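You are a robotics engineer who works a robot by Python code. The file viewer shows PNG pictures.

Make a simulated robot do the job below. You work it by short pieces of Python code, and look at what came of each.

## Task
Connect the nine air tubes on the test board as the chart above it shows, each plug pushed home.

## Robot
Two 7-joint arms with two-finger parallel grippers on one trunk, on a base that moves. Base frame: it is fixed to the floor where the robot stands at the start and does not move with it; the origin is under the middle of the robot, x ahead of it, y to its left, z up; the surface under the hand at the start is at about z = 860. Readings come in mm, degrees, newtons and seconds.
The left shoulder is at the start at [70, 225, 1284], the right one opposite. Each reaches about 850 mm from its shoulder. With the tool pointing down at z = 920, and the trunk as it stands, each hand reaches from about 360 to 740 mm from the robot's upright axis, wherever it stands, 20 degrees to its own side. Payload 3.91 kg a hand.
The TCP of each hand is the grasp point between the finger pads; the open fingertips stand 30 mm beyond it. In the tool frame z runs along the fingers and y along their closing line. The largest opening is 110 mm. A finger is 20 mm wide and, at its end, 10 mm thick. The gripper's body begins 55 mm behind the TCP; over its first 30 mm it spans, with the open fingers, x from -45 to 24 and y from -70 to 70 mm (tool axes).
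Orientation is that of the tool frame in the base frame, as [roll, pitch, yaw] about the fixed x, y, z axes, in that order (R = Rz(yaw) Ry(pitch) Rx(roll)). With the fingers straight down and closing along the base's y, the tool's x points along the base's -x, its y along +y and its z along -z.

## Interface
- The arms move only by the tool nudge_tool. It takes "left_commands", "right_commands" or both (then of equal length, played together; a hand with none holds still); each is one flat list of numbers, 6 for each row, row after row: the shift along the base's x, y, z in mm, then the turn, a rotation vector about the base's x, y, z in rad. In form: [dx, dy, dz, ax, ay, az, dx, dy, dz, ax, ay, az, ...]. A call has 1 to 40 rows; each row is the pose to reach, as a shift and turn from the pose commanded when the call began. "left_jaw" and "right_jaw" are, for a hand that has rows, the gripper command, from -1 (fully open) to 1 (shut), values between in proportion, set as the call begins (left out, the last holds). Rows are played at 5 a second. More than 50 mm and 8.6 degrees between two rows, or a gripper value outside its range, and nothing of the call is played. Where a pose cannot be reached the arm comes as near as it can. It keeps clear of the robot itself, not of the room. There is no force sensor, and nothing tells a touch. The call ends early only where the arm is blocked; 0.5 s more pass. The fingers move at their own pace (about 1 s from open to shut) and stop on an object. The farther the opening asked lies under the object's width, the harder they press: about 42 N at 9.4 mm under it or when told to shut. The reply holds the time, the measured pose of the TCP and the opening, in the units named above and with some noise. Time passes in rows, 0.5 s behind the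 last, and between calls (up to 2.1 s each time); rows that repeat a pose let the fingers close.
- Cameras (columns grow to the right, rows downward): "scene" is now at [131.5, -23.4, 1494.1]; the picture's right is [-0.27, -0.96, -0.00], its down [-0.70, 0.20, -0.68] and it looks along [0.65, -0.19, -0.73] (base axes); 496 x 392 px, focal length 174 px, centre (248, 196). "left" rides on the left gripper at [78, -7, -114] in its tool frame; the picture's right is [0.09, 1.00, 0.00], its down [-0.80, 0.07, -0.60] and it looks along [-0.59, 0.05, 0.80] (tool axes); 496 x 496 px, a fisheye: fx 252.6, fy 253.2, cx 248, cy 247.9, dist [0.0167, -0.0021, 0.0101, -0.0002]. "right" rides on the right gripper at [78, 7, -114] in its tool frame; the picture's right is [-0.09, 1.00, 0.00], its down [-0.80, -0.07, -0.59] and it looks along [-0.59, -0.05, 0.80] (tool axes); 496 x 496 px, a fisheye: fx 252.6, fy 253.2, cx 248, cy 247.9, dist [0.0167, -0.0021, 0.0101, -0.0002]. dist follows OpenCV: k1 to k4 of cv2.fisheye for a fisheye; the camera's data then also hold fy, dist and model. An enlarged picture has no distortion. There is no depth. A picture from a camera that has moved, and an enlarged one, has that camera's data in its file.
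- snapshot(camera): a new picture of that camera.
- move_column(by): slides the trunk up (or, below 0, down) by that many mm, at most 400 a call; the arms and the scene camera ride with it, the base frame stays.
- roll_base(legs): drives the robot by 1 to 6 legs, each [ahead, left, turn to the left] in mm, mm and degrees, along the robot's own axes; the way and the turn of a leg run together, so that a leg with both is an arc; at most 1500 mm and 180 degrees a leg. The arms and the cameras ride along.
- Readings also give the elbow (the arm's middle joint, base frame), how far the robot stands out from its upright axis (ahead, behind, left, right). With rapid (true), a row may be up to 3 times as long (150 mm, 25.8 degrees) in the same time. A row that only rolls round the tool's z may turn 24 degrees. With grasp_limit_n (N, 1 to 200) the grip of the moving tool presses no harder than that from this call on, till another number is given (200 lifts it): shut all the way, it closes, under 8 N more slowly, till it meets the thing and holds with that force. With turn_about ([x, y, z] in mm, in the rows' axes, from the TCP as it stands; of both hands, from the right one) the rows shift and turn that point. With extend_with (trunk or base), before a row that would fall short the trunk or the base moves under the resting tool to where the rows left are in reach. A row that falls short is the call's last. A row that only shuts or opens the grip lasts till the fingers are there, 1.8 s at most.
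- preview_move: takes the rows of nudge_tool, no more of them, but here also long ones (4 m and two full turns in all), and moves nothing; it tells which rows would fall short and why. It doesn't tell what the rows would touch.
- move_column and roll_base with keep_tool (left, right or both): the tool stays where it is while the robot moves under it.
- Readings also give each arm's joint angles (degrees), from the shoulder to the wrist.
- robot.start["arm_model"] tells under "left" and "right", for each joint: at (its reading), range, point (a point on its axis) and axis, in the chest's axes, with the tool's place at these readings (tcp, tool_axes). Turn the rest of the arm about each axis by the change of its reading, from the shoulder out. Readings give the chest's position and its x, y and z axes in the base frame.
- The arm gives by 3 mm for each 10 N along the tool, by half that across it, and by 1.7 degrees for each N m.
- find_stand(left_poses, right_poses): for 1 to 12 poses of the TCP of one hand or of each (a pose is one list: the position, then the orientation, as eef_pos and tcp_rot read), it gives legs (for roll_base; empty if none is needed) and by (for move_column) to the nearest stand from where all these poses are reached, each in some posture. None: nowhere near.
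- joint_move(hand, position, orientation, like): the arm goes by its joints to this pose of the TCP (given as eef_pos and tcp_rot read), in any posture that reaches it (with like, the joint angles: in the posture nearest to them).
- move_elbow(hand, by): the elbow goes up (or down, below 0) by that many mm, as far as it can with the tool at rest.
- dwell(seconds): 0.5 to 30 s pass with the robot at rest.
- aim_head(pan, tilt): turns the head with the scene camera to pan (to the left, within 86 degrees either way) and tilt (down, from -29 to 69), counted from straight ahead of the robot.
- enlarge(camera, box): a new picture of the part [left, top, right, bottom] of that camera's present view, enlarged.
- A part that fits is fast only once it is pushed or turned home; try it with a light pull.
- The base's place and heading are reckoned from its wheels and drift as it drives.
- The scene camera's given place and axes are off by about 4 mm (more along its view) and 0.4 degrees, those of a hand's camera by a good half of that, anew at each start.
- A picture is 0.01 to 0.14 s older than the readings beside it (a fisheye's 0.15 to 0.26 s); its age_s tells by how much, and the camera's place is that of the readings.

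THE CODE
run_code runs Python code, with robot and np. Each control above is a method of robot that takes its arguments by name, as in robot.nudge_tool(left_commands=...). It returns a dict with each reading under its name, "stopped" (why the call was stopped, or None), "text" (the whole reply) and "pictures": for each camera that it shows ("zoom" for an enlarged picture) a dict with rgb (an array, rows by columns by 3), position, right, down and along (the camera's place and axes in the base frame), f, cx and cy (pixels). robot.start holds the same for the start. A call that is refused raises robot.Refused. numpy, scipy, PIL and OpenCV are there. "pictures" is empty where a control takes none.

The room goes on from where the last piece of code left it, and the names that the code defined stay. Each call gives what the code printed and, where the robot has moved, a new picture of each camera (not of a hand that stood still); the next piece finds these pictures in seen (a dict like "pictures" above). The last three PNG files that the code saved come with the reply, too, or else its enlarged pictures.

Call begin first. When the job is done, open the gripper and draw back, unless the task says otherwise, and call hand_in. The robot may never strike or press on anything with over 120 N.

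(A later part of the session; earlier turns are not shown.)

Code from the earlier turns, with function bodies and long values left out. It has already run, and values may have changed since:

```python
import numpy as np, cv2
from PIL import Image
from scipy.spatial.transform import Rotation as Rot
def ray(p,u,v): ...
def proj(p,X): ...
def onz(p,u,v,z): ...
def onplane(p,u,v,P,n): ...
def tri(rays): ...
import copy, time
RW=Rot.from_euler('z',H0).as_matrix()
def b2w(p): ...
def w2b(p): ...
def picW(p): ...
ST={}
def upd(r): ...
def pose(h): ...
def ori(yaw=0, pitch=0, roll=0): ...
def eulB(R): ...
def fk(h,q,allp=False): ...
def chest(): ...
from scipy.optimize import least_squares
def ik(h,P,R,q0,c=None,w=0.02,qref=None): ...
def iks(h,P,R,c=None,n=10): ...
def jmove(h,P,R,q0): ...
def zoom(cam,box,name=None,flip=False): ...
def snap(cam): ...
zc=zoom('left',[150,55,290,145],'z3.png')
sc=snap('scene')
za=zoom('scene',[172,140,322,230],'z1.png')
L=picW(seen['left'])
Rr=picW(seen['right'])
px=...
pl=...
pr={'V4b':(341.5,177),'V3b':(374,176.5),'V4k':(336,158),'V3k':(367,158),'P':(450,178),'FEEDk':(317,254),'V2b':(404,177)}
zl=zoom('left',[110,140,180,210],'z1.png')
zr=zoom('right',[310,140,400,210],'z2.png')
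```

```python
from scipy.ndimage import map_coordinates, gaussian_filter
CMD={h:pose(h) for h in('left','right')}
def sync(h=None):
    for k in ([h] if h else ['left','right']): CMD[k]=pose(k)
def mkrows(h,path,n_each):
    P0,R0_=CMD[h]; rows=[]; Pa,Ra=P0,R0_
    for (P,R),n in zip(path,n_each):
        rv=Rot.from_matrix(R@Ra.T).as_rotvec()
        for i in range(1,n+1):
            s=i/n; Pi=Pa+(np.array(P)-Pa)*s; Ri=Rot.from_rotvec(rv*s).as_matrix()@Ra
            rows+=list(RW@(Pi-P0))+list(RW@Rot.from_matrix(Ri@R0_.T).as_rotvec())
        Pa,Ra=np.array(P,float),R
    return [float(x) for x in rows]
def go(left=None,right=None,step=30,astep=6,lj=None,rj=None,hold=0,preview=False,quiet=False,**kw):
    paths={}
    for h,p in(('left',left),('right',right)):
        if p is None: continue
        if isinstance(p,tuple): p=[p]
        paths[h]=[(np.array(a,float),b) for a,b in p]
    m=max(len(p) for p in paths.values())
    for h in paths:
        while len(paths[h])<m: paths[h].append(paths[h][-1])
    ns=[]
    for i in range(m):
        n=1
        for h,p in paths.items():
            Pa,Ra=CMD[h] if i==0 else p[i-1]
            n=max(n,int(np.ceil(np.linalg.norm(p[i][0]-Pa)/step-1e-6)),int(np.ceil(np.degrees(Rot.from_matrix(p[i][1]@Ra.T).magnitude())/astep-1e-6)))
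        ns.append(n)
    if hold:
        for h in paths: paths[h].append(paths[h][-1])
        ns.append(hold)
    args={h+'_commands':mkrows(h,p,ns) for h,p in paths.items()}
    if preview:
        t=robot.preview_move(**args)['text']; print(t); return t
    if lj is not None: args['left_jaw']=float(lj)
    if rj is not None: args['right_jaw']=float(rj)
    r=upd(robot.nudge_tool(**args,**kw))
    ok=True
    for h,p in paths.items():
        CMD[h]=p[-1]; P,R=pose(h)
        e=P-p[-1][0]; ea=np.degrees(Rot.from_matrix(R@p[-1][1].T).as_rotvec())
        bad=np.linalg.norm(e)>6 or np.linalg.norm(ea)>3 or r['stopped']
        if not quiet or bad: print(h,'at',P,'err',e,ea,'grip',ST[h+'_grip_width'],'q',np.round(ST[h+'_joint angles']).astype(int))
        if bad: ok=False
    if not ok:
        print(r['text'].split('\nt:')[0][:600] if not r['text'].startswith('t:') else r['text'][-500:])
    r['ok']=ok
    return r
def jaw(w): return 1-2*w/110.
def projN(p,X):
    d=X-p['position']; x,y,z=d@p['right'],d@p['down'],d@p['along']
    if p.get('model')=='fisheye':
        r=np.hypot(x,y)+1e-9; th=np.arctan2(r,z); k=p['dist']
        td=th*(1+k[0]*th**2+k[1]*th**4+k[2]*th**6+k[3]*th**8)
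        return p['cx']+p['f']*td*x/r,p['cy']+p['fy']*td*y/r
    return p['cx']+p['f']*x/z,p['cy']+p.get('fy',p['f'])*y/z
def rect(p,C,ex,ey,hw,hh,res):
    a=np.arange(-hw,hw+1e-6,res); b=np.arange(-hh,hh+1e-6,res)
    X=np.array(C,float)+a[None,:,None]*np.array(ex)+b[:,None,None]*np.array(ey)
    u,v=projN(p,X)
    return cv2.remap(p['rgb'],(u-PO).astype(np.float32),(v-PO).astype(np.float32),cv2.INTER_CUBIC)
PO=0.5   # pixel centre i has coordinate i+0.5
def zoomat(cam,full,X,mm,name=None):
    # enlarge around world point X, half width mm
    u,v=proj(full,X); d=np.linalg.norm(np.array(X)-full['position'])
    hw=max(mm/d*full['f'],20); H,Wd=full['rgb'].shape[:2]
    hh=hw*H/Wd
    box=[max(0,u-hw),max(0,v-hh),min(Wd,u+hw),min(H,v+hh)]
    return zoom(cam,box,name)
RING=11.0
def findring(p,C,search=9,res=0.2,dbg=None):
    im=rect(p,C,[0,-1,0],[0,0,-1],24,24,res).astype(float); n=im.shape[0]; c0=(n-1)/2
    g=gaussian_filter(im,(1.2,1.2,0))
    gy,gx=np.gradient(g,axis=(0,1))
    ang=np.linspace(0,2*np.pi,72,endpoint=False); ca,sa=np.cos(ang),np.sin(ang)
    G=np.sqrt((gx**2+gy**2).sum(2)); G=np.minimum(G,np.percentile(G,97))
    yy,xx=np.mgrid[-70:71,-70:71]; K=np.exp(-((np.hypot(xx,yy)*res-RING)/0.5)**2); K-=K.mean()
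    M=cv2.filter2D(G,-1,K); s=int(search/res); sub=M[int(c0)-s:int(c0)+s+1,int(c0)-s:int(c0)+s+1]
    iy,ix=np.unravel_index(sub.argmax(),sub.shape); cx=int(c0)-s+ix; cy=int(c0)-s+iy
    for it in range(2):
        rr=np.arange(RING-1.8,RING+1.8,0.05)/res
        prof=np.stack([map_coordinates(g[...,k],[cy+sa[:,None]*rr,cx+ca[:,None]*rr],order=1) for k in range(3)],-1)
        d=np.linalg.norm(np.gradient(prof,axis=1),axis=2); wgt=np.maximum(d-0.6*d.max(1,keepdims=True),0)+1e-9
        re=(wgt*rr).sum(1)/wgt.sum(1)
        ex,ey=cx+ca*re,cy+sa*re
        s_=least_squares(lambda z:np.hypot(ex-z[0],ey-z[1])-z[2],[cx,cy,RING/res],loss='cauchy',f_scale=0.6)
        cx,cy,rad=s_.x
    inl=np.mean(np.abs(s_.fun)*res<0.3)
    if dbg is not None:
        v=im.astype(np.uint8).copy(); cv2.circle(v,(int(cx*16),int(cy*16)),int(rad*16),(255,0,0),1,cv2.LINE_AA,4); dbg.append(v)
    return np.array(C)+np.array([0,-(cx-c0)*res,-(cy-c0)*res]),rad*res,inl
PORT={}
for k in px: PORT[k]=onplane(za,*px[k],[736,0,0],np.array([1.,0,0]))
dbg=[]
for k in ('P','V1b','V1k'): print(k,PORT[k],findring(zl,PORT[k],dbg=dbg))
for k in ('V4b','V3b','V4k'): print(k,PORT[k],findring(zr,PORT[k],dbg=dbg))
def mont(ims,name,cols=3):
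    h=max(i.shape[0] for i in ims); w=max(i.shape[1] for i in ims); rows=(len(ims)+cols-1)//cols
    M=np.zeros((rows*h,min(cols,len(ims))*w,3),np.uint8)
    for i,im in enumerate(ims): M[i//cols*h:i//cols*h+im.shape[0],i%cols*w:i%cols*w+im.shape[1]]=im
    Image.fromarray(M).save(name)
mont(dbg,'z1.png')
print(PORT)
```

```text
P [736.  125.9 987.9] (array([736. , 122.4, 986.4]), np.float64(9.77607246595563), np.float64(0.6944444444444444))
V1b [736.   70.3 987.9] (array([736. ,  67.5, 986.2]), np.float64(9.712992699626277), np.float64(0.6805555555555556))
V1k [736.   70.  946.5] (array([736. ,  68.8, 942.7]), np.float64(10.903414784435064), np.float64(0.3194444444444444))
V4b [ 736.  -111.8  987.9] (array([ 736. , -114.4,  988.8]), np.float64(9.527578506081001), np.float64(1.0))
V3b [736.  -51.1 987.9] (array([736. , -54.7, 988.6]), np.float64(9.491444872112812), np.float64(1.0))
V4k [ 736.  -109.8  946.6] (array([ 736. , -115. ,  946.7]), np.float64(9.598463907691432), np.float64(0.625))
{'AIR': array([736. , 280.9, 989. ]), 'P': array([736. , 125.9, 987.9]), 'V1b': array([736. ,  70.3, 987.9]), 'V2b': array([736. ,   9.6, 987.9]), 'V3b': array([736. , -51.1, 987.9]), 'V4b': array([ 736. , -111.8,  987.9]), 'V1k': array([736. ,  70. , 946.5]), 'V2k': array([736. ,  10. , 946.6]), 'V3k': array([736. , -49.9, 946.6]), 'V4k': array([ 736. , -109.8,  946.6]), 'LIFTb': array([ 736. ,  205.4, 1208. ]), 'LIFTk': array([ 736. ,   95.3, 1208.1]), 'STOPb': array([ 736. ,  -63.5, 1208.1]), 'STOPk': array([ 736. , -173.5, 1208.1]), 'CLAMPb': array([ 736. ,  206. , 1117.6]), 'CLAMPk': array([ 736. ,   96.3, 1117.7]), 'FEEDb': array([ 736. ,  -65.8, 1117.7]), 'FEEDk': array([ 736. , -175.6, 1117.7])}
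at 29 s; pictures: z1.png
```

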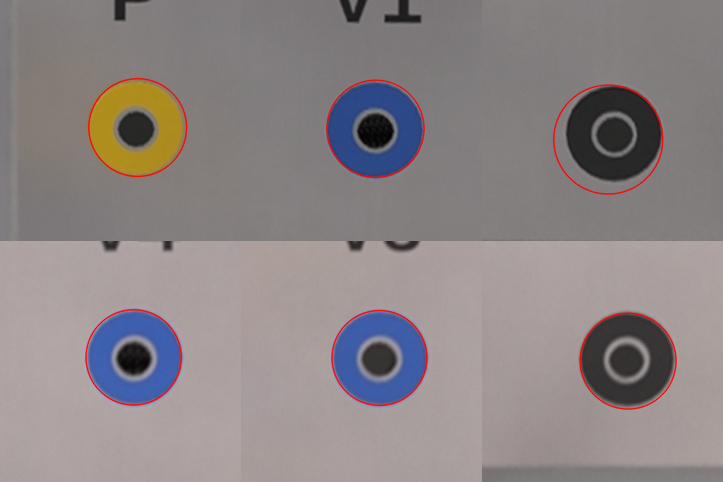

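```python
RING=9.5
OBS=[]   # (cam, view id, port, pic(no rgb), u, v, tool pose)
VID=[0]
def strip(p): return {a:b for a,b in p.items() if a!='rgb'}
def survey(cam,names=None,full=None,maxd=480,mm=26):
    if full is None: full=snap(cam)
    VID[0]+=1; got=[]
    for k in (names or PORT):
        C=PORT[k]; u,v=proj(full,C); d=np.linalg.norm(C-full['position'])
        if cam!='scene':
            if not(40<u<456 and 30<v<272) or d>maxd or np.hypot(u-248,v-248)>205: continue
            if (C-full['position'])[0]/d<0.55: continue
        try: z=zoomat(cam,full,C,mm)
        except robot.Refused as e: continue
        X,rad,inl=findring(z,C,search=7)
        if inl>0.85 and abs(rad-RING)<0.4:
            OBS.append(dict(cam=cam,vid=VID[0],k=k,pic=strip(z),uv=proj(z,X),pose=pose(cam) if cam!='scene' else None,X=X,rad=rad)); got.append(k)
    return got
t0=time.time()
print(survey('scene'),time.time()-t0)
sync()
poses=[([600,230,1060],ori(0,30)),([610,120,1060],ori(0,30)),([620,160,1200],ori(0,35)),([600,120,1290],ori(10,35)),([600,200,1130],ori(-25,40,0))]
for P,R in poses:
    Rm=np.diag([1,-1,1.]); 
    Pr=[P[0],-P[1]-60,P[2]]; Rrr=Rm@R@Rm
    r=go(left=(P,R),right=(Pr,Rrr),hold=1)
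    if not r['ok']: break
    print(survey('left'),survey('right'))
print(time.time()-t0,ST['t'])
```

```text
['AIR', 'P', 'V1b', 'V2b', 'V3b', 'V4b', 'V1k', 'V2k', 'V3k', 'V4k', 'LIFTb', 'LIFTk', 'STOPb', 'STOPk', 'CLAMPb', 'CLAMPk', 'FEEDb', 'FEEDk'] 7.305628061294556
left at [ 598.3  229.9 1060.8] err [-1.7 -0.1  0.8] [-0.2 -0.  -0. ] grip 110.2 q [ 61  59 -80 108 -53 -38 124]
right at [ 600.6 -289.6 1058.9] err [ 0.6  0.4 -1.1] [-0.  -0.1 -0.3] grip 110.0 q [ 60  67 -80 107 -49 -32 116]
['AIR', 'V2b', 'V1k', 'V2k', 'V3k'] ['V3b', 'V4b', 'V3k', 'V4k']
left at [ 609.7  119.1 1059.5] err [-0.3 -0.9 -0.5] [-0.2 -0.  -0. ] grip 110.2 q [ 63  39 -80 101 -64 -46 137]
right at [ 609.4 -181.7 1059.6] err [-0.6 -1.7 -0.4] [ 0.  -0.   0.1] grip 110.0 q [ 62  49 -80 104 -59 -42 129]
['P', 'V1b', 'V3b', 'V4b', 'V1k', 'V3k', 'V4k'] ['V1b', 'V2b', 'V4b', 'V1k', 'V2k', 'V3k', 'V4k']
left at [ 622.2  160.6 1198.8] err [ 2.2  0.6 -1.2] [-0.1 -0.1  0. ] grip 110.2 q [ 84  48 -81 113 -78 -34 150]
right at [ 620.5 -219.7 1198.1] err [ 0.5  0.3 -1.9] [0.2 0.1 0.1] grip 110.0 q [ 75  57 -71 115 -76 -33 139]
['AIR', 'P', 'V1b', 'V2b', 'V3b', 'V1k', 'V2k', 'V3k', 'STOPb', 'CLAMPb', 'CLAMPk', 'FEEDb'] ['V2b', 'V3b', 'V4b', 'V3k', 'V4k', 'FEEDb', 'FEEDk']
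left at [ 605.8  131.2 1268.2] err [  5.8  11.2 -21.8] [-0.2  0.2 -2.7] grip 110.2 q [108  38 -96 114 -84 -20 173]
right at [ 599.1 -181.8 1288.9] err [-0.9 -1.8 -1.1] [ 0.3 -0.1  0.1] grip 110.0 q [114  45 -99 118 -84 -16 172]
 angles: [113.6, 45.2, -98.7, 117.8, -84.1, -16.5, 171.5]
right_elbow: [257.6, -404.7, 1511.0]
left joints allow a turn about the tool's z of: [360.0, 0.0]
right joints allow a turn about the tool's z of: [0.0, -350.0]
trunk travel left (down, up): [-918.0, 22.0]
robot x, y, heading: [142.1, 93.0, -20.3]
stands out: [563.0, 265.0, 458.0, 492.0]
chest position: [149.6, 90.2, 1425.7]
chest axes: [[0.9378, -0.3471, -0.0042], [0.3471, 0.9378, 0.0], [0.0039, -0.0015, 1.0]]
head pan, tilt: [0.0, 48.1]
65.55984020233154 36.8
at 37 s; pictures: scene, right, left, 113_zoom.png, 114_zoom.png, 115_zoom.png
```

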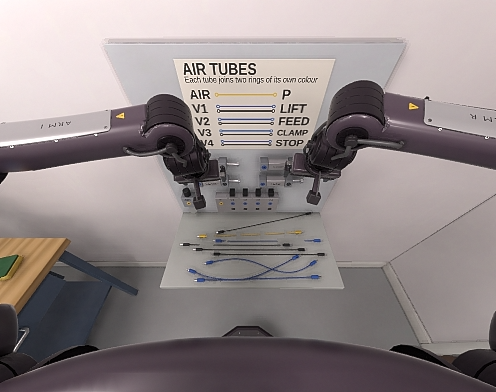

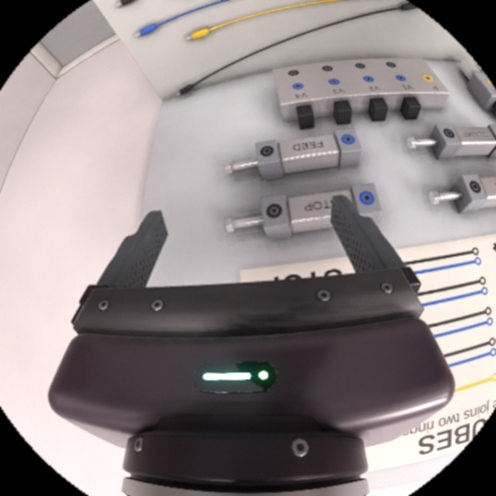

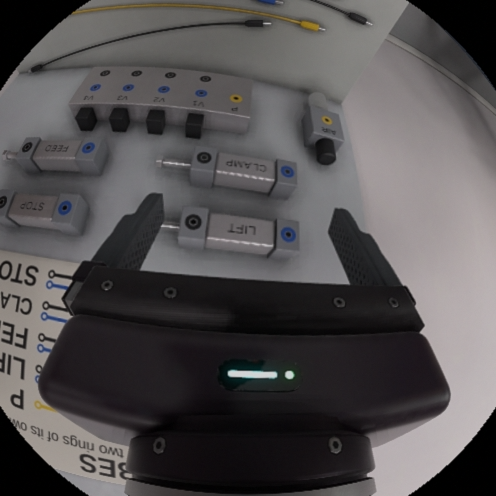

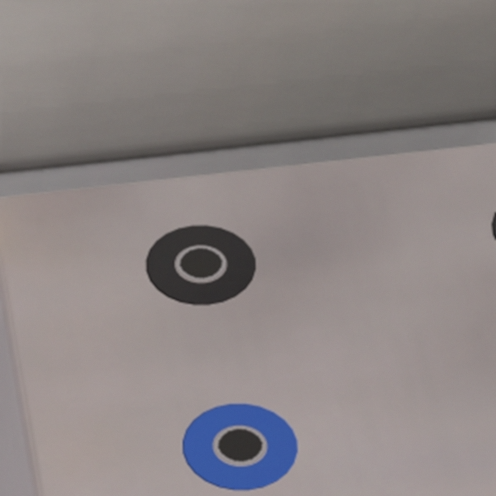

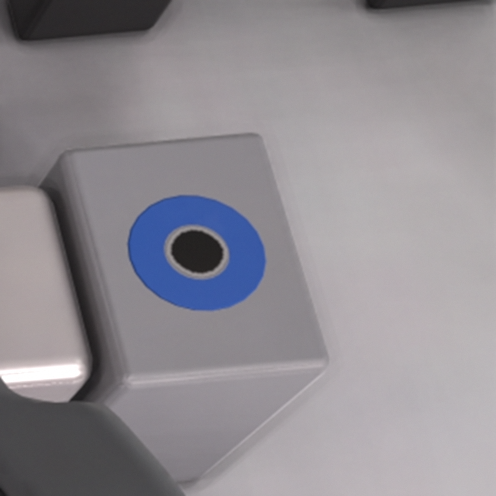

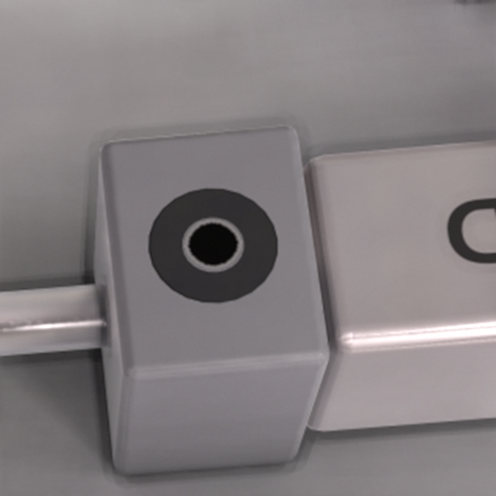

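```python
sync()
print(survey('left'),survey('right'))
CAL={c:np.zeros(6) for c in('left','right','scene')}
def corr(p,c):
    q=dict(p); A=np.array([p['right'],p['down'],p['along']]).T
    U,_,Vt=np.linalg.svd(A); A=U@Vt
    q['position']=p['position']+A@c[:3]; B=A@Rot.from_rotvec(np.radians(c[3:])).as_matrix()
    q['right'],q['down'],q['along']=B.T
    return q
names=list(PORT)
def bundle(show=True):
    def f(z):
        cal={'left':z[:6],'right':z[6:12],'scene':z[12:18]}; X=z[18:].reshape(-1,3); res=[]
        for o in OBS:
            p=corr(o['pic'],cal[o['cam']]); Xk=X[names.index(o['k'])]
            d=np.linalg.norm(Xk-p['position']); res+=list((proj(p,Xk)-o['uv'])*d/p['f'])
        pr=np.r_[z[:3]/2.5,z[3:6]/.3,z[6:9]/2.5,z[9:12]/.3,z[12:15]/4,z[15:18]/.4]*0.3
        return np.r_[res,pr]
    z0=np.r_[CAL['left'],CAL['right'],CAL['scene'],np.array([PORT[k] for k in names]).ravel()]
    s=least_squares(f,z0,loss='soft_l1',f_scale=0.6); z=s.x
    res=s.fun[:2*len(OBS)].reshape(-1,2)
    if show:
        for v in sorted(set(o['vid'] for o in OBS)):
            m=np.array([o['vid']==v for o in OBS]); c=[o['cam'] for o in OBS if o['vid']==v][0]
            print(v,c,m.sum(),'mean',np.round(res[m].mean(0),2).tolist(),'sd',np.round(res[m].std(0),2).tolist())
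    return {'left':z[:6],'right':z[6:12],'scene':z[12:18]},dict(zip(names,z[18:].reshape(-1,3)))
cal,pp=bundle()
for k,v in cal.items(): print(k,np.round(v,2).tolist())
for k,v in pp.items(): print(k,v)
Image.fromarray(np.zeros((8,8,3),np.uint8)).save('z1.png')
```

```text
['AIR', 'P', 'V1b', 'V2b', 'V3b', 'V1k', 'V2k', 'LIFTb', 'LIFTk', 'STOPb', 'CLAMPb', 'CLAMPk', 'FEEDb'] ['V3b', 'V4b', 'V4k', 'STOPb', 'STOPk', 'FEEDb', 'FEEDk']
1 scene 18 mean [-0.0, 0.0] sd [0.23, 0.14]
2 left 5 mean [-0.25, -0.84] sd [0.18, 0.4]
3 right 4 mean [0.07, -1.22] sd [0.1, 0.24]
4 left 7 mean [0.2, 0.01] sd [0.1, 0.09]
5 right 7 mean [-0.42, 1.53] sd [0.32, 0.54]
6 left 12 mean [0.16, -0.02] sd [0.26, 0.2]
7 right 7 mean [0.65, -0.17] sd [0.27, 0.29]
8 left 13 mean [-0.26, 0.24] sd [0.67, 0.28]
9 right 7 mean [-0.2, -0.19] sd [0.24, 0.4]
left [-5.02, 0.9, 4.0, -0.07, 0.07, -0.09]
right [-3.12, 3.02, 4.92, 0.65, -0.12, 0.42]
scene [10.35, -1.1, 1.0, 0.02, -0.2, 0.18]
AIR [740.2 273.6 986.8]
P [740.1 118.7 985.7]
V1b [739.6  63.8 985.7]
V2b [740.4   3.3 984.8]
V3b [740.1 -57.  984.8]
V4b [ 739.7 -117.3  984.8]
V1k [739.6  64.  943.9]
V2k [739.7   3.9 943.3]
V3k [740.  -56.8 942.8]
V4k [ 739.5 -117.1  942.7]
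LIFTb [ 744.4  199.8 1203.4]
LIFTk [ 743.6   88.4 1203.5]
STOPb [ 740.6  -73.1 1205.1]
STOPk [ 739.9 -183.5 1205.2]
CLAMPb [ 740.3  198.4 1116. ]
CLAMPk [ 740.2   88.3 1115.5]
FEEDb [ 740.9  -72.8 1114.5]
FEEDk [ 740.6 -183.2 1114.3]
at 37 s; pictures: z1.png
```

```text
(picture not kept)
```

```python
r=go(left=([540,290,1120],ori(0,25)),right=([540,-330,1120],ori(0,25)),hold=1)
print(survey('left'),survey('right'))
def topview(cam,x0,x1,y0,y1,z=867,res=1.0,name=None,grid=50,c=None,tiles=(2,3)):
    full=snap(cam); c=CAL[cam] if c is None else c
    xs=np.arange(x1,x0,-res); ys=np.arange(y1,y0,-res)
    out=np.zeros((len(xs),len(ys),3),np.uint8); fc=corr(full,c); H,Wd=full['rgb'].shape[:2]
    for ii in np.array_split(np.arange(len(xs)),tiles[0]):
        for jj in np.array_split(np.arange(len(ys)),tiles[1]):
            X=np.stack(np.broadcast_arrays(xs[ii][:,None],ys[jj][None,:],z),-1).astype(float)
            u,v=projN(fc,X); b=[max(0,u.min()-4),max(0,v.min()-4),min(Wd,u.max()+4),min(H,v.max()+4)]
            p=corr(zoom(cam,b),c); u,v=projN(p,X)
            out[ii[0]:ii[-1]+1,jj[0]:jj[-1]+1]=cv2.remap(p['rgb'],(u-PO).astype(np.float32),(v-PO).astype(np.float32),cv2.INTER_CUBIC)
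    raw=out.copy()
    if grid:
        for x in np.arange(np.ceil(x0/grid)*grid,x1,grid):
            i=int(round((x1-x)/res)); cv2.line(out,(0,i),(12,i),(255,0,0),1); cv2.putText(out,str(int(x)),(14,i+4),0,0.4,(255,0,0),1)
            for y in np.arange(np.ceil(y0/grid)*grid,y1,grid): cv2.circle(out,(int(round((y1-y)/res)),i),1,(255,0,0),-1)
        for y in np.arange(np.ceil(y0/grid)*grid,y1,grid):
            j=int(round((y1-y)/res)); cv2.line(out,(j,0),(j,10),(255,0,0),1); cv2.putText(out,str(int(y)),(j-12,22),0,0.4,(255,0,0),1)
    if name: Image.fromarray(out).save(name)
    return raw
tv=topview('scene',380,780,-340,320,res=0.6,name='z1.png')
```

```text
left at [ 539.6  290.8 1118.9] err [-0.4  0.8 -1.1] [ 0.1 -0.3 -0.2] grip 110.2 q [  99   74 -114  122  -57  -24  132]
right at [ 538.6 -328.5 1121.3] err [-1.4  1.5  1.3] [-0.2  0.  -0.2] grip 110.0 q [ 102   79 -116  121  -56  -21  126]
['AIR', 'V1b', 'V2b', 'V1k'] ['V3b', 'V4b', 'V4k']
at 40 s; pictures: scene, right, left, z1.png
```

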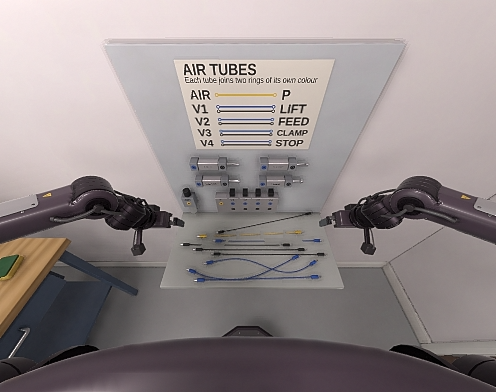

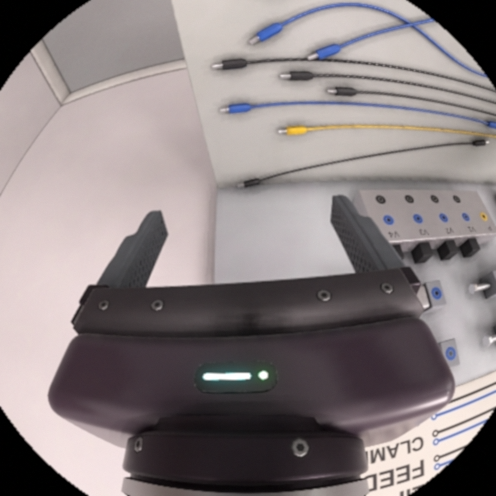

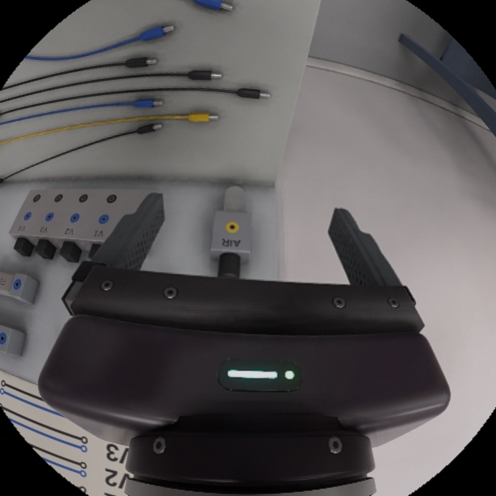

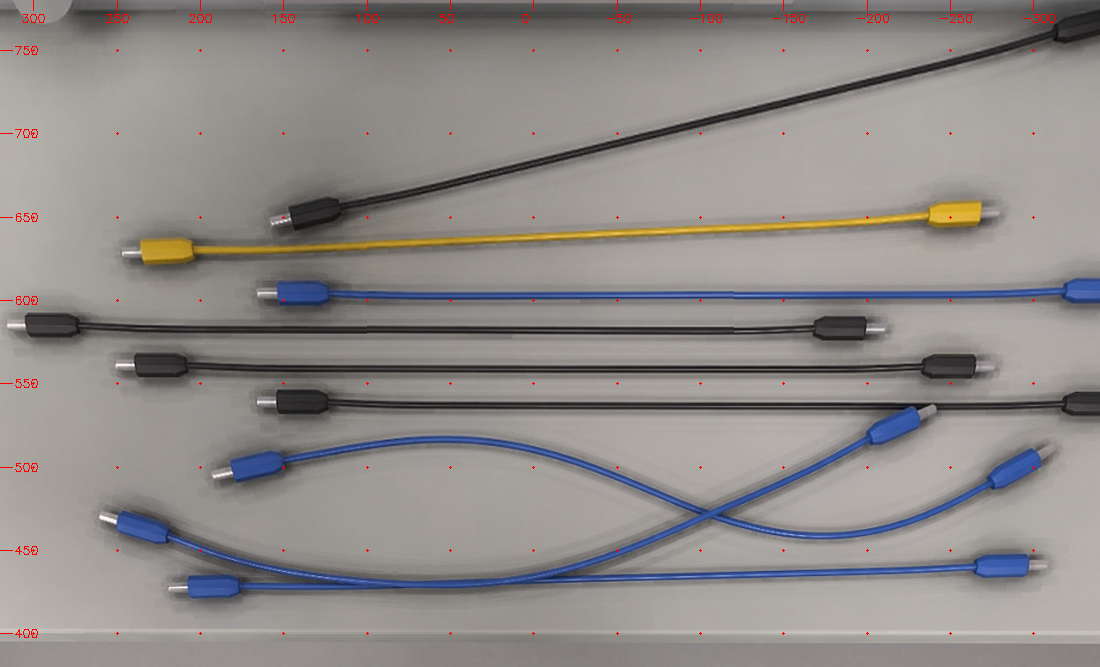

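```python
def tcpfor(G,R,back=25): return np.array(G,float)-R[:,2]*back
t0=time.time()
c=np.array([85,-1,1424.])
for pit in (30,38,45):
    print('== pitch',pit)
    for name,G,yaw in [('L far',[628,220,867],90),('L mid in',[605,138,867],90),('L near',[428,192,867],90),('L out',[540,333,867],90),('L near yaw115',[500,165,867],105),('L near yaw60',[524,216,867],62),
                       ('V4k',[722,-117,943],0),('V2b',[722,4,985],0),('AIR',[722,274,987],0),('CLAMPk',[722,88,1116],0),('LIFTk',[722,88,1204],0),('LIFTk pre',[660,88,1204],0),('LIFTb',[722,199,1204],0)]:
        R=ori(yaw,pit); P=tcpfor(G,R); out=[]
        for q0 in ([60,50,-80,100,-55,-35,125 if yaw==0 else -100],[35,10,-40,60,10,-80,60]):
            q,e,mg=ik('left',P,R,np.array(q0,float),c); out.append('%s e%.0f m%.0f'%(np.round(q).astype(int),e,mg))
        print(name,*out)
print(time.time()-t0)
```

```text
== pitch 30
L far [  55    2  -74   22  -67  -54 -167] e0 m5 [ 31   3 -42  46  32 -85  92] e0 m26
L mid in [  50   -5  -61   23  -64  -70 -169] e0 m3 [ 31  -3 -49  45  29 -89 102] e0 m20
L near [  72    7 -132   83  -75  -17  -94] e0 m9 [  11   26  -64   91   35 -101  113] e0 m14
L out [  68   28 -117   67  -70  -26 -132] e0 m14 [ 11  22 -35  75  39 -87  82] e0 m28
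L near yaw115 [  70    0 -128   57  -77   -3 -100] e0 m7 [  19   11  -55   70   38 -104  113] e0 m11
L near yaw60 [  68   19 -120   79  -69  -38 -139] e0 m15 [ 11  25 -56  86  37 -84  78] e0 m31
V4k [ 49 -17 -59  30 -13 -54  71] e0 m6 [ 49 -17 -59  30 -13 -54  71] e0 m6
V2b [ 44   8 -54  64 -35 -62  84] e0 m31 [ 44   8 -54  64 -35 -62  84] e0 m31
AIR [ 45  44 -55  76 -47 -36  91] e0 m37 [ 23  24 -13  77 -43 -57  54] e0 m41
CLAMPk [ 83  25 -89  81 -68 -30 139] e0 m16 [ 30   2 -17  88 -34 -87  51] e0 m25
LIFTk [ 104   24 -103   85  -69  -13  150] e0 m15 [ 37   1 -27  92  25 -99   2] e0 m16
LIFTk pre [ 109   28 -108  101  -70  -13  162] e0 m10 [  30    6  -30  107   21 -105   10] e0 m10
LIFTb [ 103   41 -102   91  -67  -13  138] e0 m17 [  33    4  -12   97   27 -100  -15] e0 m15
== pitch 38
L far [  56   -7  -77    7  -62  -57 -172] e3 m0 [ 35   1 -51  38  29 -87 100] e0 m24
L mid in [  53  -15  -68    7  -58  -68 -172] e6 m0 [ 36  -6 -56  36  23 -91 112] e0 m17
L near [  70   -2 -137   75  -79  -12  -91] e0 m5 [  17   25  -73   86   32 -107  121] e0 m8
L out [  66   20 -121   59  -75  -27 -127] e0 m9 [ 17  24 -49  71  41 -91  89] e0 m24
L near yaw115 [  64  -10 -132   40  -84   -1 -105] e0 m0 [  24    8  -62   62   36 -107  117] e0 m8
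L near yaw60 [  66   12 -123   74  -76  -42 -131] e0 m8 [ 21  27 -73  83  39 -88  89] e0 m27
V4k [ 48 -13 -71  38  -9 -53  79] e0 m10 [ 48 -13 -71  38  -9 -53  79] e0 m10
V2b [ 42  12 -62  71 -19 -61  79] e0 m35 [ 42  12 -62  71 -19 -61  79] e0 m35
AIR [ 34  45 -48  83 -33 -39  80] e0 m51 [ 20  33 -23  83 -32 -47  59] e0 m52
CLAMPk [ 53  25 -52  87 -66 -60 113] e0 m18 [ 31  13 -27  92 -39 -77  68] e0 m36
LIFTk [ 97  28 -97  91 -69 -27 150] e0 m15 [ 32   4 -28  98  20 -92   8] e0 m23
LIFTk pre [ 105   31 -104  107  -70  -26  164] e0 m8 [ 27  11 -34 112  22 -97  13] e0 m18
LIFTb [ 94  47 -92  98 -65 -26 135] e0 m19 [ 27   3 -12 102  30 -92 -17] e0 m23
== pitch 45
L far [  54   -9  -76    7  -60  -65 -172] e15 m0 [ 39  -2 -58  30  19 -88 113] e0 m21
L mid in [  52  -16  -68    7  -56  -75 -172] e19 m0 [ 40 -11 -60  24  10 -91 127] e0 m12
L near [  67   -9 -141   66  -84   -7  -91] e0 m0 [  22   22  -79   81   29 -111  126] e0 m4
L out [  63   13 -121   50  -80  -29 -126] e0 m4 [ 22  24 -60  66  41 -94  95] e0 m21
L near yaw115 [  62  -18 -147   32  -84   12 -104] e12 m0 [  28    4  -67   53   35 -110  119] e0 m5
L near yaw60 [  33   20  -72   70  -73  -90 -166] e0 m6 [ 28  26 -86  79  39 -92  98] e0 m23
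V4k [ 47 -11 -80  41   0 -52  80] e0 m12 [ 47 -11 -80  41   0 -52  80] e0 m12
V2b [ 39  14 -67  74   0 -59  68] e0 m37 [ 39  14 -67  74   0 -59  68] e0 m37
AIR [ 30  48 -51  86 -19 -37  76] e0 m58 [ 17  37 -29  86 -19 -41  57] e0 m58
CLAMPk [ 48  29 -54  94 -47 -64 102] e0 m37 [ 30  20 -37  97 -20 -72  60] e0 m43
LIFTk [ 86  32 -85  96 -69 -42 144] e0 m15 [ 29   9 -26 103 -12 -85  39] e0 m30
LIFTk pre [  99   33 -100  110  -71  -38  163] e0 m9 [ 25  16 -38 115  24 -90  17] e0 m25
LIFTb [ 80  50 -78 103 -62 -38 128] e0 m22 [ 23   5   0 106 -39 -83  40] e0 m28
7.940235614776611
at 40 s; pictures: none, as the robot has not moved
```

```python
r=go(left=([600,250,1080],ori(0,38)),right=([560,-280,1080],ori(0,38)),lj=jaw(24),rj=jaw(24))
for h in('left','right'):
    print(b2w(ST[h+'_elbow']))
    r=upd(robot.move_elbow(hand=h,by=-300)); print(r['text'][:200]); print(b2w(ST[h+'_elbow']),ST[h+'_joint angles'],pose(h)[0])
go(left=([590,100,1020],ori(90,38)),preview=True)
```

```text
left at [ 600.   250.9 1078.6] err [ 0.   0.9 -1.4] [-0.1  0.2 -0.1] grip 24.6 q [  94   63 -120  115  -35  -36  127]
right at [ 560.9 -278.1 1080.8] err [0.9 1.9 0.8] [-0.5 -0.  -0.3] grip 24.8 q [  96   72 -123  123  -33  -39  122]
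[ 293.6  482.7 1417.8]
t: 44.5
left_eef_pos: [723.3, 147.8, 1078.6]
left_tcp_rot: [180.0, 38.2, 159.6]
left_grip_width: 24.6
left_joint angles: [2.2, 30.5, -2.7, 113.6, -53.8, -61.7, 71.6]
left_elbow: [366.2, 410.7, 1161.0]
[ 173.6  373.8 1161. ] [2.2, 30.5, -2.7, 113.6, -53.8, -61.7, 71.6] [ 599.7  251.2 1078.6]
[ 250.7 -509.1 1415.7]
t: 47.8
left_eef_pos: [723.5, 148.0, 1078.4]
left_tcp_rot: [-179.9, 38.2, 159.7]
left_grip_width: 24.6
left_joint angles: [2.0, 30.2, -2.8, 113.4, -52.9, -61.7, 70.7]
left_elbow: [366.0, 410.0, 1157.3
[ 142.9 -434.3 1197.8] [-4.7, 43.6, -2.6, 120.7, -55.1, -55.0, 84.0] [ 559.1 -276.9 1082.1]
left hand would fall short: row 15 (row 15: joint 6 at its end (1 is at the shoulder); short by 12.0 mm and 6.0 degrees; another posture of the arm reaches the last pose; with extend_with the robot looks for a place from which the rows are in reach)
at 48 s; pictures: scene, right, left
```

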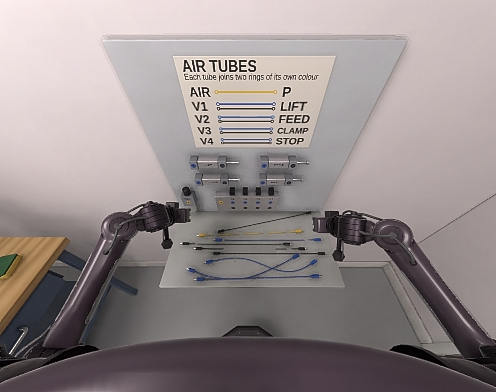

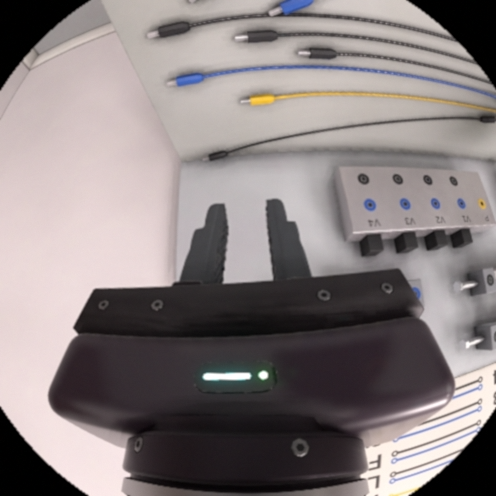

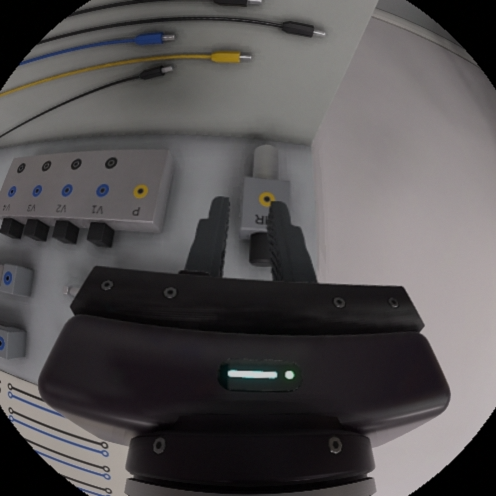

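```python
tl=([600,130,1030],ori(0,38)); tr=([560,-40,1100],ori(80,38))
go(left=tl,right=tr,preview=True)
r=go(left=tl,right=tr,hold=1)
full=snap('right')
P,R=pose('left')
z1=zoomat('right',full,P+np.array([-50,0,20]),130)
# profile in world x (right) / z (up) through the left tool's mid plane
im=rect(z1,P+np.array([-60,0,30]),[1,0,0],[0,0,-1],130,100,0.3)
Image.fromarray(im).save('z1.png')
z2=zoomat('right',full,P+R[:,2]*10,45)
im=rect(z2,P+R[:,1]*(-12),R[:,0],R[:,2],35,45,0.12)
for t in range(-40,41,10):
    i=int((t+45)/0.12); cv2.line(im,(0,i),(20,i),(255,0,0),1); cv2.putText(im,str(t),(22,i+4),0,0.4,(255,0,0),1)
for t in range(-30,31,10):
    i=int((t+35)/0.12); cv2.line(im,(i,0),(i,20),(255,0,0),1); cv2.putText(im,str(t),(i,32),0,0.4,(255,0,0),1)
Image.fromarray(im).save('z2.png')
```

```text
every row is in reach
left at [ 600.5  129.7 1028.5] err [ 0.5 -0.3 -1.5] [-0.1 -0.2 -0.1] grip 24.6 q [ 13  33 -38 108 -18 -67  65]
right at [ 561.4  -38.8 1100.9] err [1.4 1.2 0.9] [-0.1 -0.1 -0.3] grip 24.8 q [ 44  36 -48  99 -72 -12  50]
at 52 s; pictures: scene, right, left, z1.png, z2.png
```

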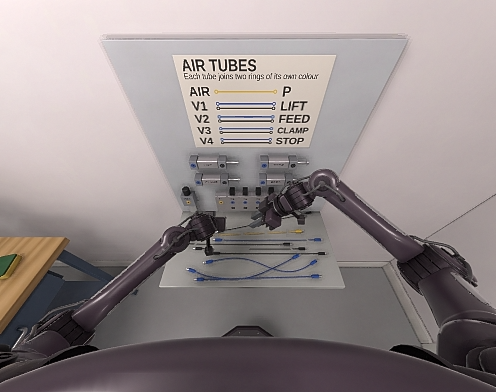

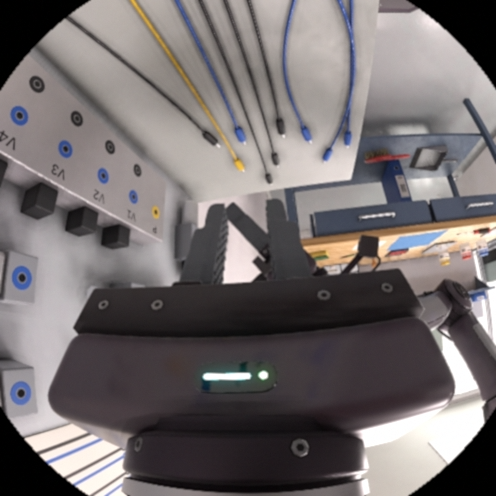

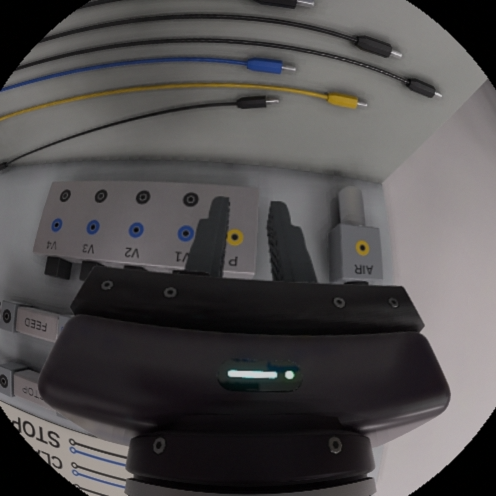

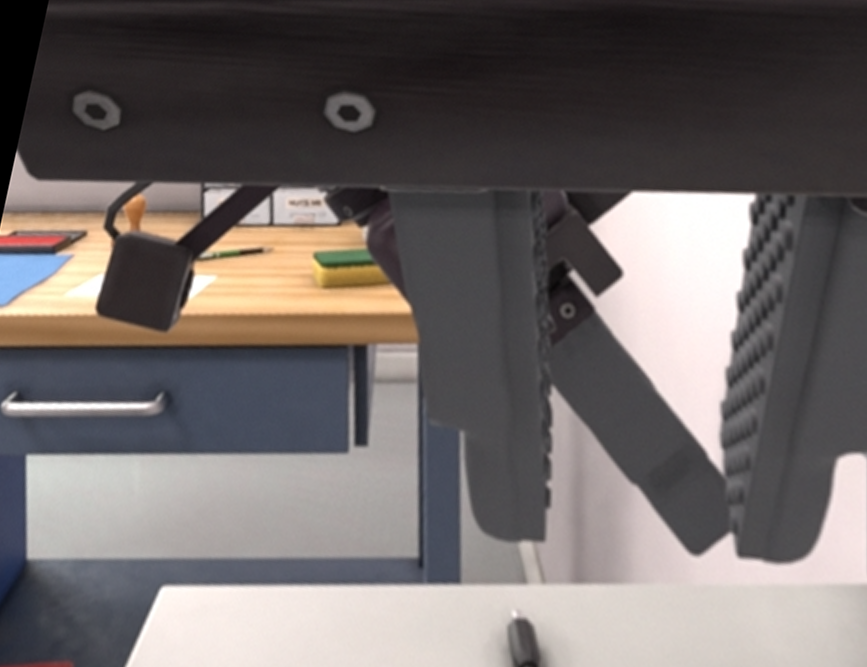

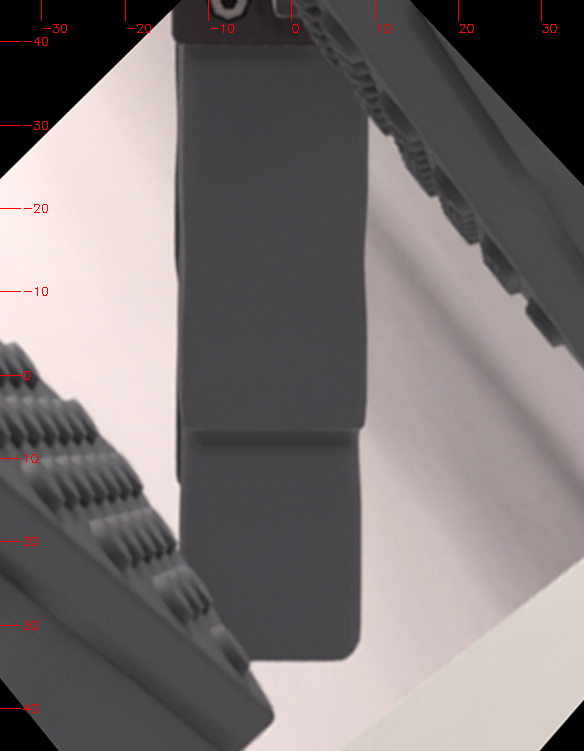

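```python
r=go(left=([590,200,1080],ori(0,38)),right=([590,-240,1080],ori(0,38)),lj=-1,rj=-1,hold=2)
print(survey('left'),survey('right'))
Rm=np.diag([1,-1,1.])
poses=[([620,190,1060],ori(-35,38)),([640,130,1050],ori(-10,45,-35)),([640,100,1050],ori(20,38,0)),([640,130,1100],ori(0,38,25)),([630,150,1150],ori(0,55)),([640,150,1220],ori(-10,45)),([630,150,1060],ori(0,15)),([630,200,1000],ori(-15,45))]
for P,R in poses:
    Pr=[P[0],-P[1]-70,P[2]]; Rrr=Rm@R@Rm
    t=go(left=(P,R),right=(Pr,Rrr),preview=True)
    if 'every row' not in t: continue
    r=go(left=(P,R),right=(Pr,Rrr),hold=2,quiet=True)
    if not r['ok']: break
    print(survey('left',maxd=380),survey('right',maxd=380))
Image.fromarray(np.zeros((8,8,3),np.uint8)).save('z1.png')
```

```text
left at [ 590.2  200.5 1079.7] err [ 0.2  0.5 -0.3] [-0.2  0.  -0.3] grip 109.8 q [  2  26  -9 117 -46 -69  67]
right at [ 591.6 -239.4 1080.8] err [1.6 0.6 0.8] [-0.4 -0.  -0. ] grip 110.0 q [ 22  55 -34 116 -53 -52 103]
['AIR', 'P', 'V2b', 'V3b', 'V1k', 'V2k', 'V3k'] ['V2b', 'V3b', 'V2k', 'V3k', 'V4k']
every row is in reach
['AIR', 'P', 'V1b', 'V2b', 'V1k', 'V2k'] ['V3b', 'V4b', 'V4k']
every row is in reach
['P', 'V1b', 'V2b', 'V3b', 'V4b', 'V1k', 'V2k', 'V3k', 'V4k', 'STOPb', 'FEEDb'] ['V2b', 'V3b', 'V4b', 'V2k', 'V3k', 'V4k']
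every row is in reach
['P', 'V1b', 'V2b', 'V3b', 'V1k', 'V2k'] ['V3b', 'V3k', 'V4k']
every row is in reach
['AIR', 'P', 'V1b', 'V2b', 'V3b', 'V1k', 'V2k', 'V3k', 'CLAMPb'] ['V3b', 'V4b', 'V3k', 'V4k']
every row is in reach
['AIR', 'P', 'V1b', 'V2b', 'V1k', 'CLAMPb', 'CLAMPk', 'FEEDb'] ['V4b', 'FEEDb', 'FEEDk']
every row is in reach
['P', 'V1b', 'V2b', 'LIFTb', 'LIFTk', 'STOPb', 'CLAMPb', 'CLAMPk', 'FEEDb'] ['V4b', 'STOPk', 'FEEDb', 'FEEDk']
every row is in reach
['P', 'V1b', 'V3b', 'V1k', 'V3k'] ['V2b', 'V3b', 'V2k', 'V3k']
every row is in reach
['P', 'V3b', 'V2k', 'V3k'] ['V3b', 'V3k']
at 73 s; pictures: scene, right, left, z1.png
```

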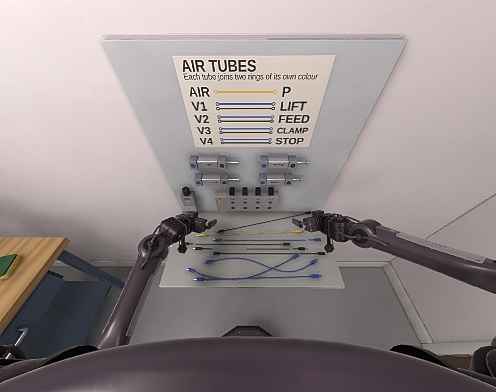

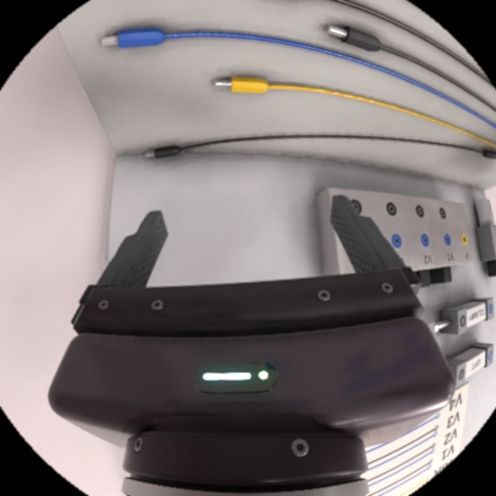

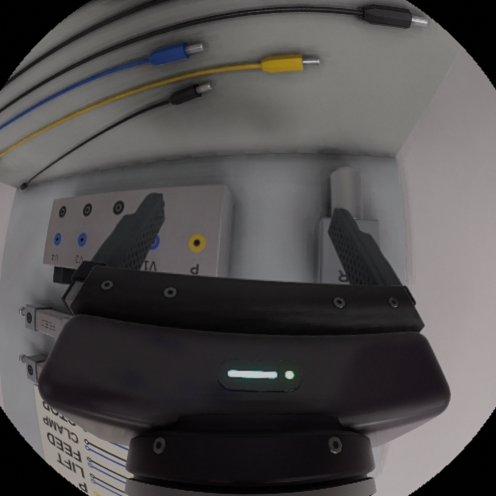

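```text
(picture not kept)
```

```python
from scipy.sparse import lil_matrix
def bundle2(sp=0.8,sr=0.15):
    vids=sorted(set(o['vid'] for o in OBS)); nv=len(vids); n0=18+3*len(names)
    byv={v:[o for o in OBS if o['vid']==v] for v in vids}
    def f(z):
        cal={'left':z[:6],'right':z[6:12],'scene':z[12:18]}; X=z[18:n0].reshape(-1,3); E=z[n0:].reshape(-1,6); res=[]
        for i,v in enumerate(vids):
            o0=byv[v][0]; b=corr(o0['pic'],cal[o0['cam']]+E[i])
            for o in byv[v]:
                p=dict(o['pic']); p.update({k:b[k] for k in('position','right','down','along')})
                Xk=X[names.index(o['k'])]; d=np.linalg.norm(Xk-p['position'])
                res+=list((proj(p,Xk)-o['uv'])*d/p['f']/(0.1 if o['cam']!='scene' else 0.2))
        pr=np.r_[z[:3]/3,z[3:6]/.3,z[6:9]/3,z[9:12]/.3,z[12:15]/5,z[15:18]/.4]
        return np.r_[res,pr,(E/np.r_[sp,sp,sp,sr,sr,sr]).ravel()]
    z0=np.r_[np.zeros(18),np.array([pp[k] for k in names]).ravel(),np.zeros(6*nv)]
    s=least_squares(f,z0,loss='soft_l1',f_scale=2,max_nfev=25); z=s.x
    print('rms',np.sqrt(np.mean(s.fun[:2*len(OBS)]**2))*0.1)
    cov=np.linalg.inv(s.jac.T@s.jac); print('sd',np.round(np.sqrt(np.diag(cov))[:21],2).tolist())
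    E=z[n0:].reshape(-1,6); print('view err sd',np.round(E.std(0),2).tolist())
    return {'left':z[:6],'right':z[6:12],'scene':z[12:18]},dict(zip(names,z[18:n0].reshape(-1,3))),E
t0=time.time(); cal,pp2,E=bundle2(); print(time.time()-t0)
for k,v in cal.items(): print(k,np.round(v,2).tolist())
for k,v in pp2.items(): print(k,v)
```

```text
rms 0.5530867446354393
sd [0.83, 0.81, 0.88, 0.12, 0.12, 0.11, 0.92, 0.87, 0.97, 0.12, 0.14, 0.11, 2.15, 1.79, 1.73, 0.18, 0.23, 0.19, 1.09, 0.95, 1.0]
view err sd [0.08, 0.08, 0.11, 0.15, 0.19, 0.14]
19.668955326080322
left [-1.66, -0.59, 2.04, -0.34, -0.22, -0.12]
right [-0.39, 0.13, 0.19, 0.09, -0.76, 0.37]
scene [0.07, -0.02, -0.02, 0.05, 0.27, 0.17]
AIR [740.1 274.1 986.8]
P [740.2 119.5 985.7]
V1b [739.8  64.2 985.6]
V2b [740.2   3.3 985. ]
V3b [739.6 -57.2 985.1]
V4b [ 739.2 -117.4  984.8]
V1k [739.8  64.3 943.6]
V2k [740.    3.6 943. ]
V3k [739.7 -57.1 942.7]
V4k [ 739.1 -117.4  942.6]
LIFTb [ 744.4  200.  1203.6]
LIFTk [ 743.6   88.6 1203.6]
STOPb [ 740.3  -73.1 1205.5]
STOPk [ 739.9 -183.4 1205.2]
CLAMPb [ 740.1  198.9 1116. ]
CLAMPk [ 740.3   88.8 1115.6]
FEEDb [ 740.4  -72.7 1115. ]
FEEDk [ 740.4 -183.2 1114.2]
at 73 s; pictures: none, as the robot has not moved
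```

```python
def bundle2(sp=0.8,sr=0.15):
    vids=sorted(set(o['vid'] for o in OBS)); nv=len(vids); n0=18+3*len(names)
    byv={v:[o for o in OBS if o['vid']==v] for v in vids}
    def f(z):
        cal={'left':z[:6],'right':z[6:12],'scene':z[12:18]}; X=z[18:n0].reshape(-1,3); E=z[n0:].reshape(-1,6); res=[]
        for i,v in enumerate(vids):
            o0=byv[v][0]; b=corr(o0['pic'],cal[o0['cam']]+E[i])
            for o in byv[v]:
                p=dict(o['pic']); p.update({k:b[k] for k in('position','right','down','along')})
                Xk=X[names.index(o['k'])]; d=np.linalg.norm(Xk-p['position'])
                res+=list((proj(p,Xk)-o['uv'])*d/p['f']/(0.1 if o['cam']!='scene' else 0.2))
        pr=np.r_[z[:3]/3,z[3:6]/.3,z[6:9]/3,z[9:12]/.3,z[12:15]/5,z[15:18]/.4]
        return np.r_[res,pr,(E/np.r_[sp,sp,sp,sr,sr,sr]).ravel()]
    z=np.r_[np.zeros(18),np.array([pp[k] for k in names]).ravel(),np.zeros(6*nv)]
    for it in range(5):
        r0=f(z); J=np.stack([(f(z+1e-3*e)-r0)/1e-3 for e in np.eye(len(z))],1)
        w=np.ones(len(r0)) if it<2 else 1/(1+(r0/3)**2)**.5
        z=z-np.linalg.lstsq(J*w[:,None],r0*w,rcond=None)[0]
    r0=f(z); print('rms',np.sqrt(np.mean(r0[:2*len(OBS)]**2))*0.1,'max',np.abs(r0[:2*len(OBS)]).max()*.1)
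    cov=np.linalg.inv(J.T@J); print('sd',np.round(np.sqrt(np.diag(cov))[:21],2).tolist())
    E=z[n0:].reshape(-1,6); print('view err sd',np.round(E.std(0),2).tolist())
    return {'left':z[:6],'right':z[6:12],'scene':z[12:18]},dict(zip(names,z[18:n0].reshape(-1,3))),E
t0=time.time(); cal,pp2,E=bundle2(); print(time.time()-t0)
for k,v in cal.items(): print(k,np.round(v,2).tolist())
for k,v in pp2.items(): print(k,v)
```

```text
rms 0.0192436843924873 max 0.07454308024338561
sd [0.7, 0.71, 0.75, 0.09, 0.1, 0.09, 0.75, 0.75, 0.81, 0.1, 0.1, 0.09, 1.46, 1.42, 1.49, 0.16, 0.16, 0.16, 0.88, 0.79, 0.84]
view err sd [0.37, 0.53, 0.6, 0.06, 0.08, 0.07]
6.559989929199219
left [-1.97, -0.14, 0.22, 0.03, 0.12, -0.16]
right [0.9, -0.42, -0.04, 0.2, -0.17, 0.21]
scene [3.92, 1.56, 0.09, -0.0, 0.02, 0.12]
AIR [736.8 276.6 985.6]
P [736.3 121.4 985.5]
V1b [736.2  66.3 985.4]
V2b [735.9   6.3 985.4]
V3b [735.7 -53.8 985.4]
V4b [ 735.4 -113.9  985.4]
V1k [736.1  66.4 943.4]
V2k [735.9   6.3 943.3]
V3k [735.6 -53.8 943.3]
V4k [ 735.4 -113.9  943.3]
LIFTb [ 736.7  201.5 1205.7]
LIFTk [ 736.2   91.3 1205.7]
STOPb [ 735.6  -68.9 1205.6]
STOPk [ 735.2 -179.  1205.6]
CLAMPb [ 736.6  201.5 1115.6]
CLAMPk [ 736.2   91.4 1115.6]
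FEEDb [ 735.6  -68.9 1115.5]
FEEDk [ 735.2 -179.  1115.5]
at 73 s; pictures: none, as the robot has not moved
```

```python
CAL=cal; PORT=pp2
def csnap(cam): return corr(snap(cam),CAL[cam])
def czoom(cam,full,X,mm,name=None): return corr(zoomat(cam,full,X,mm,name),CAL[cam])
def axes_marks(im,hw,hh,res,st=5,c0=(0,0)):
    im=im.copy()
    for t in np.arange(np.ceil((c0[1]-hh)/st)*st,c0[1]+hh+.01,st):
        i=int(round((t-c0[1]+hh)/res)); cv2.line(im,(0,i),(10,i),(255,0,0),1); cv2.putText(im,'%g'%t,(12,i+4),0,0.35,(255,0,0),1)
    for t in np.arange(np.ceil((c0[0]-hw)/st)*st,c0[0]+hw+.01,st):
        j=int(round((t-c0[0]+hw)/res)); cv2.line(im,(j,0),(j,10),(255,0,0),1); cv2.putText(im,'%g'%t,(j-8,22),0,0.35,(255,0,0),1)
        for t2 in np.arange(np.ceil((c0[1]-hh)/st)*st,c0[1]+hh+.01,st):
            i=int(round((t2-c0[1]+hh)/res)); im[max(0,i-1):i+1,max(0,j-1):j+1]=(255,0,0)
    return im
def gam(im,g=0.7): return (255*(im/255.)**g).astype(np.uint8)
ims=[]
for h in('left','right'):
    full=csnap(h); P,R=pose(h)
    for s in(-1,1):
        C=P+R@np.array([10,s*58,25]); z=czoom(h,full,C,20)
        ims.append(axes_marks(gam(rect(z,C,R[:,1],-R[:,2],15,15,0.08)),15,15,0.08,5,(s*58,-25)))
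mont(ims,'z1.png',2)
full=csnap('left'); z=czoom('left',full,[628,225,867],35,'z2.png'); zyL=z
full=csnap('right'); z=czoom('right',full,[652,-255,867],35,'z3.png'); zyR=z
```

```text
at 73 s; pictures: z1.png, z2.png, z3.png
```

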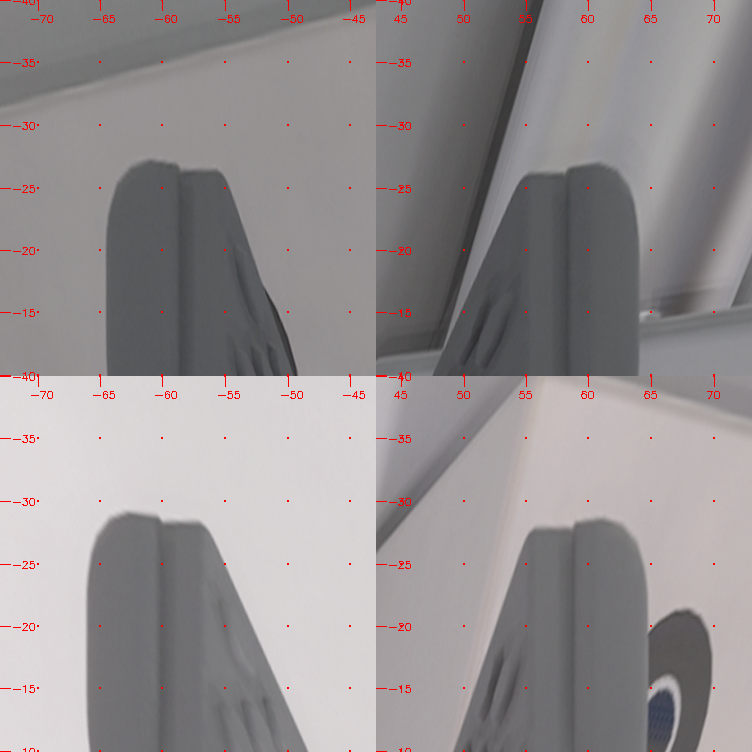

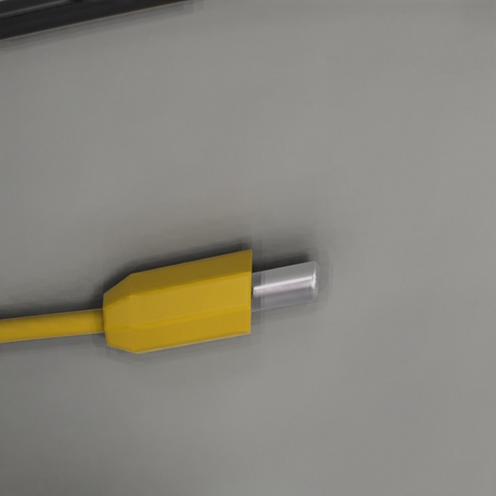

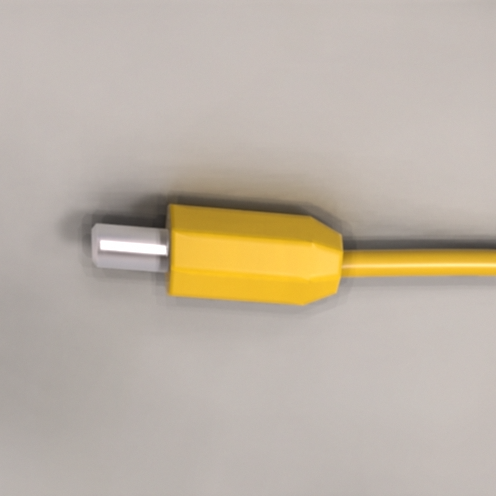

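```python
def patch(cam,C,hw=30,hh=15,res=0.12,full=None,marks=True,g=0.8):
    if full is None: full=csnap(cam)
    z=czoom(cam,full,C,max(hw,hh)*1.25)
    im=gam(rect(z,C,[0,-1,0],[-1,0,0],hw,hh,res),g)
    if marks: im=axes_marks(im,hw,hh,res,5,(-C[1],-C[0]))
    return im
sc=csnap('scene')
ims=[patch('scene',[630,225,867]),patch('scene',[650,-255,867]),patch('left',[630,225,867]),patch('right',[650,-255,867])]
mont(ims,'z1.png',2)
```

```text
at 73 s; pictures: z1.png
```

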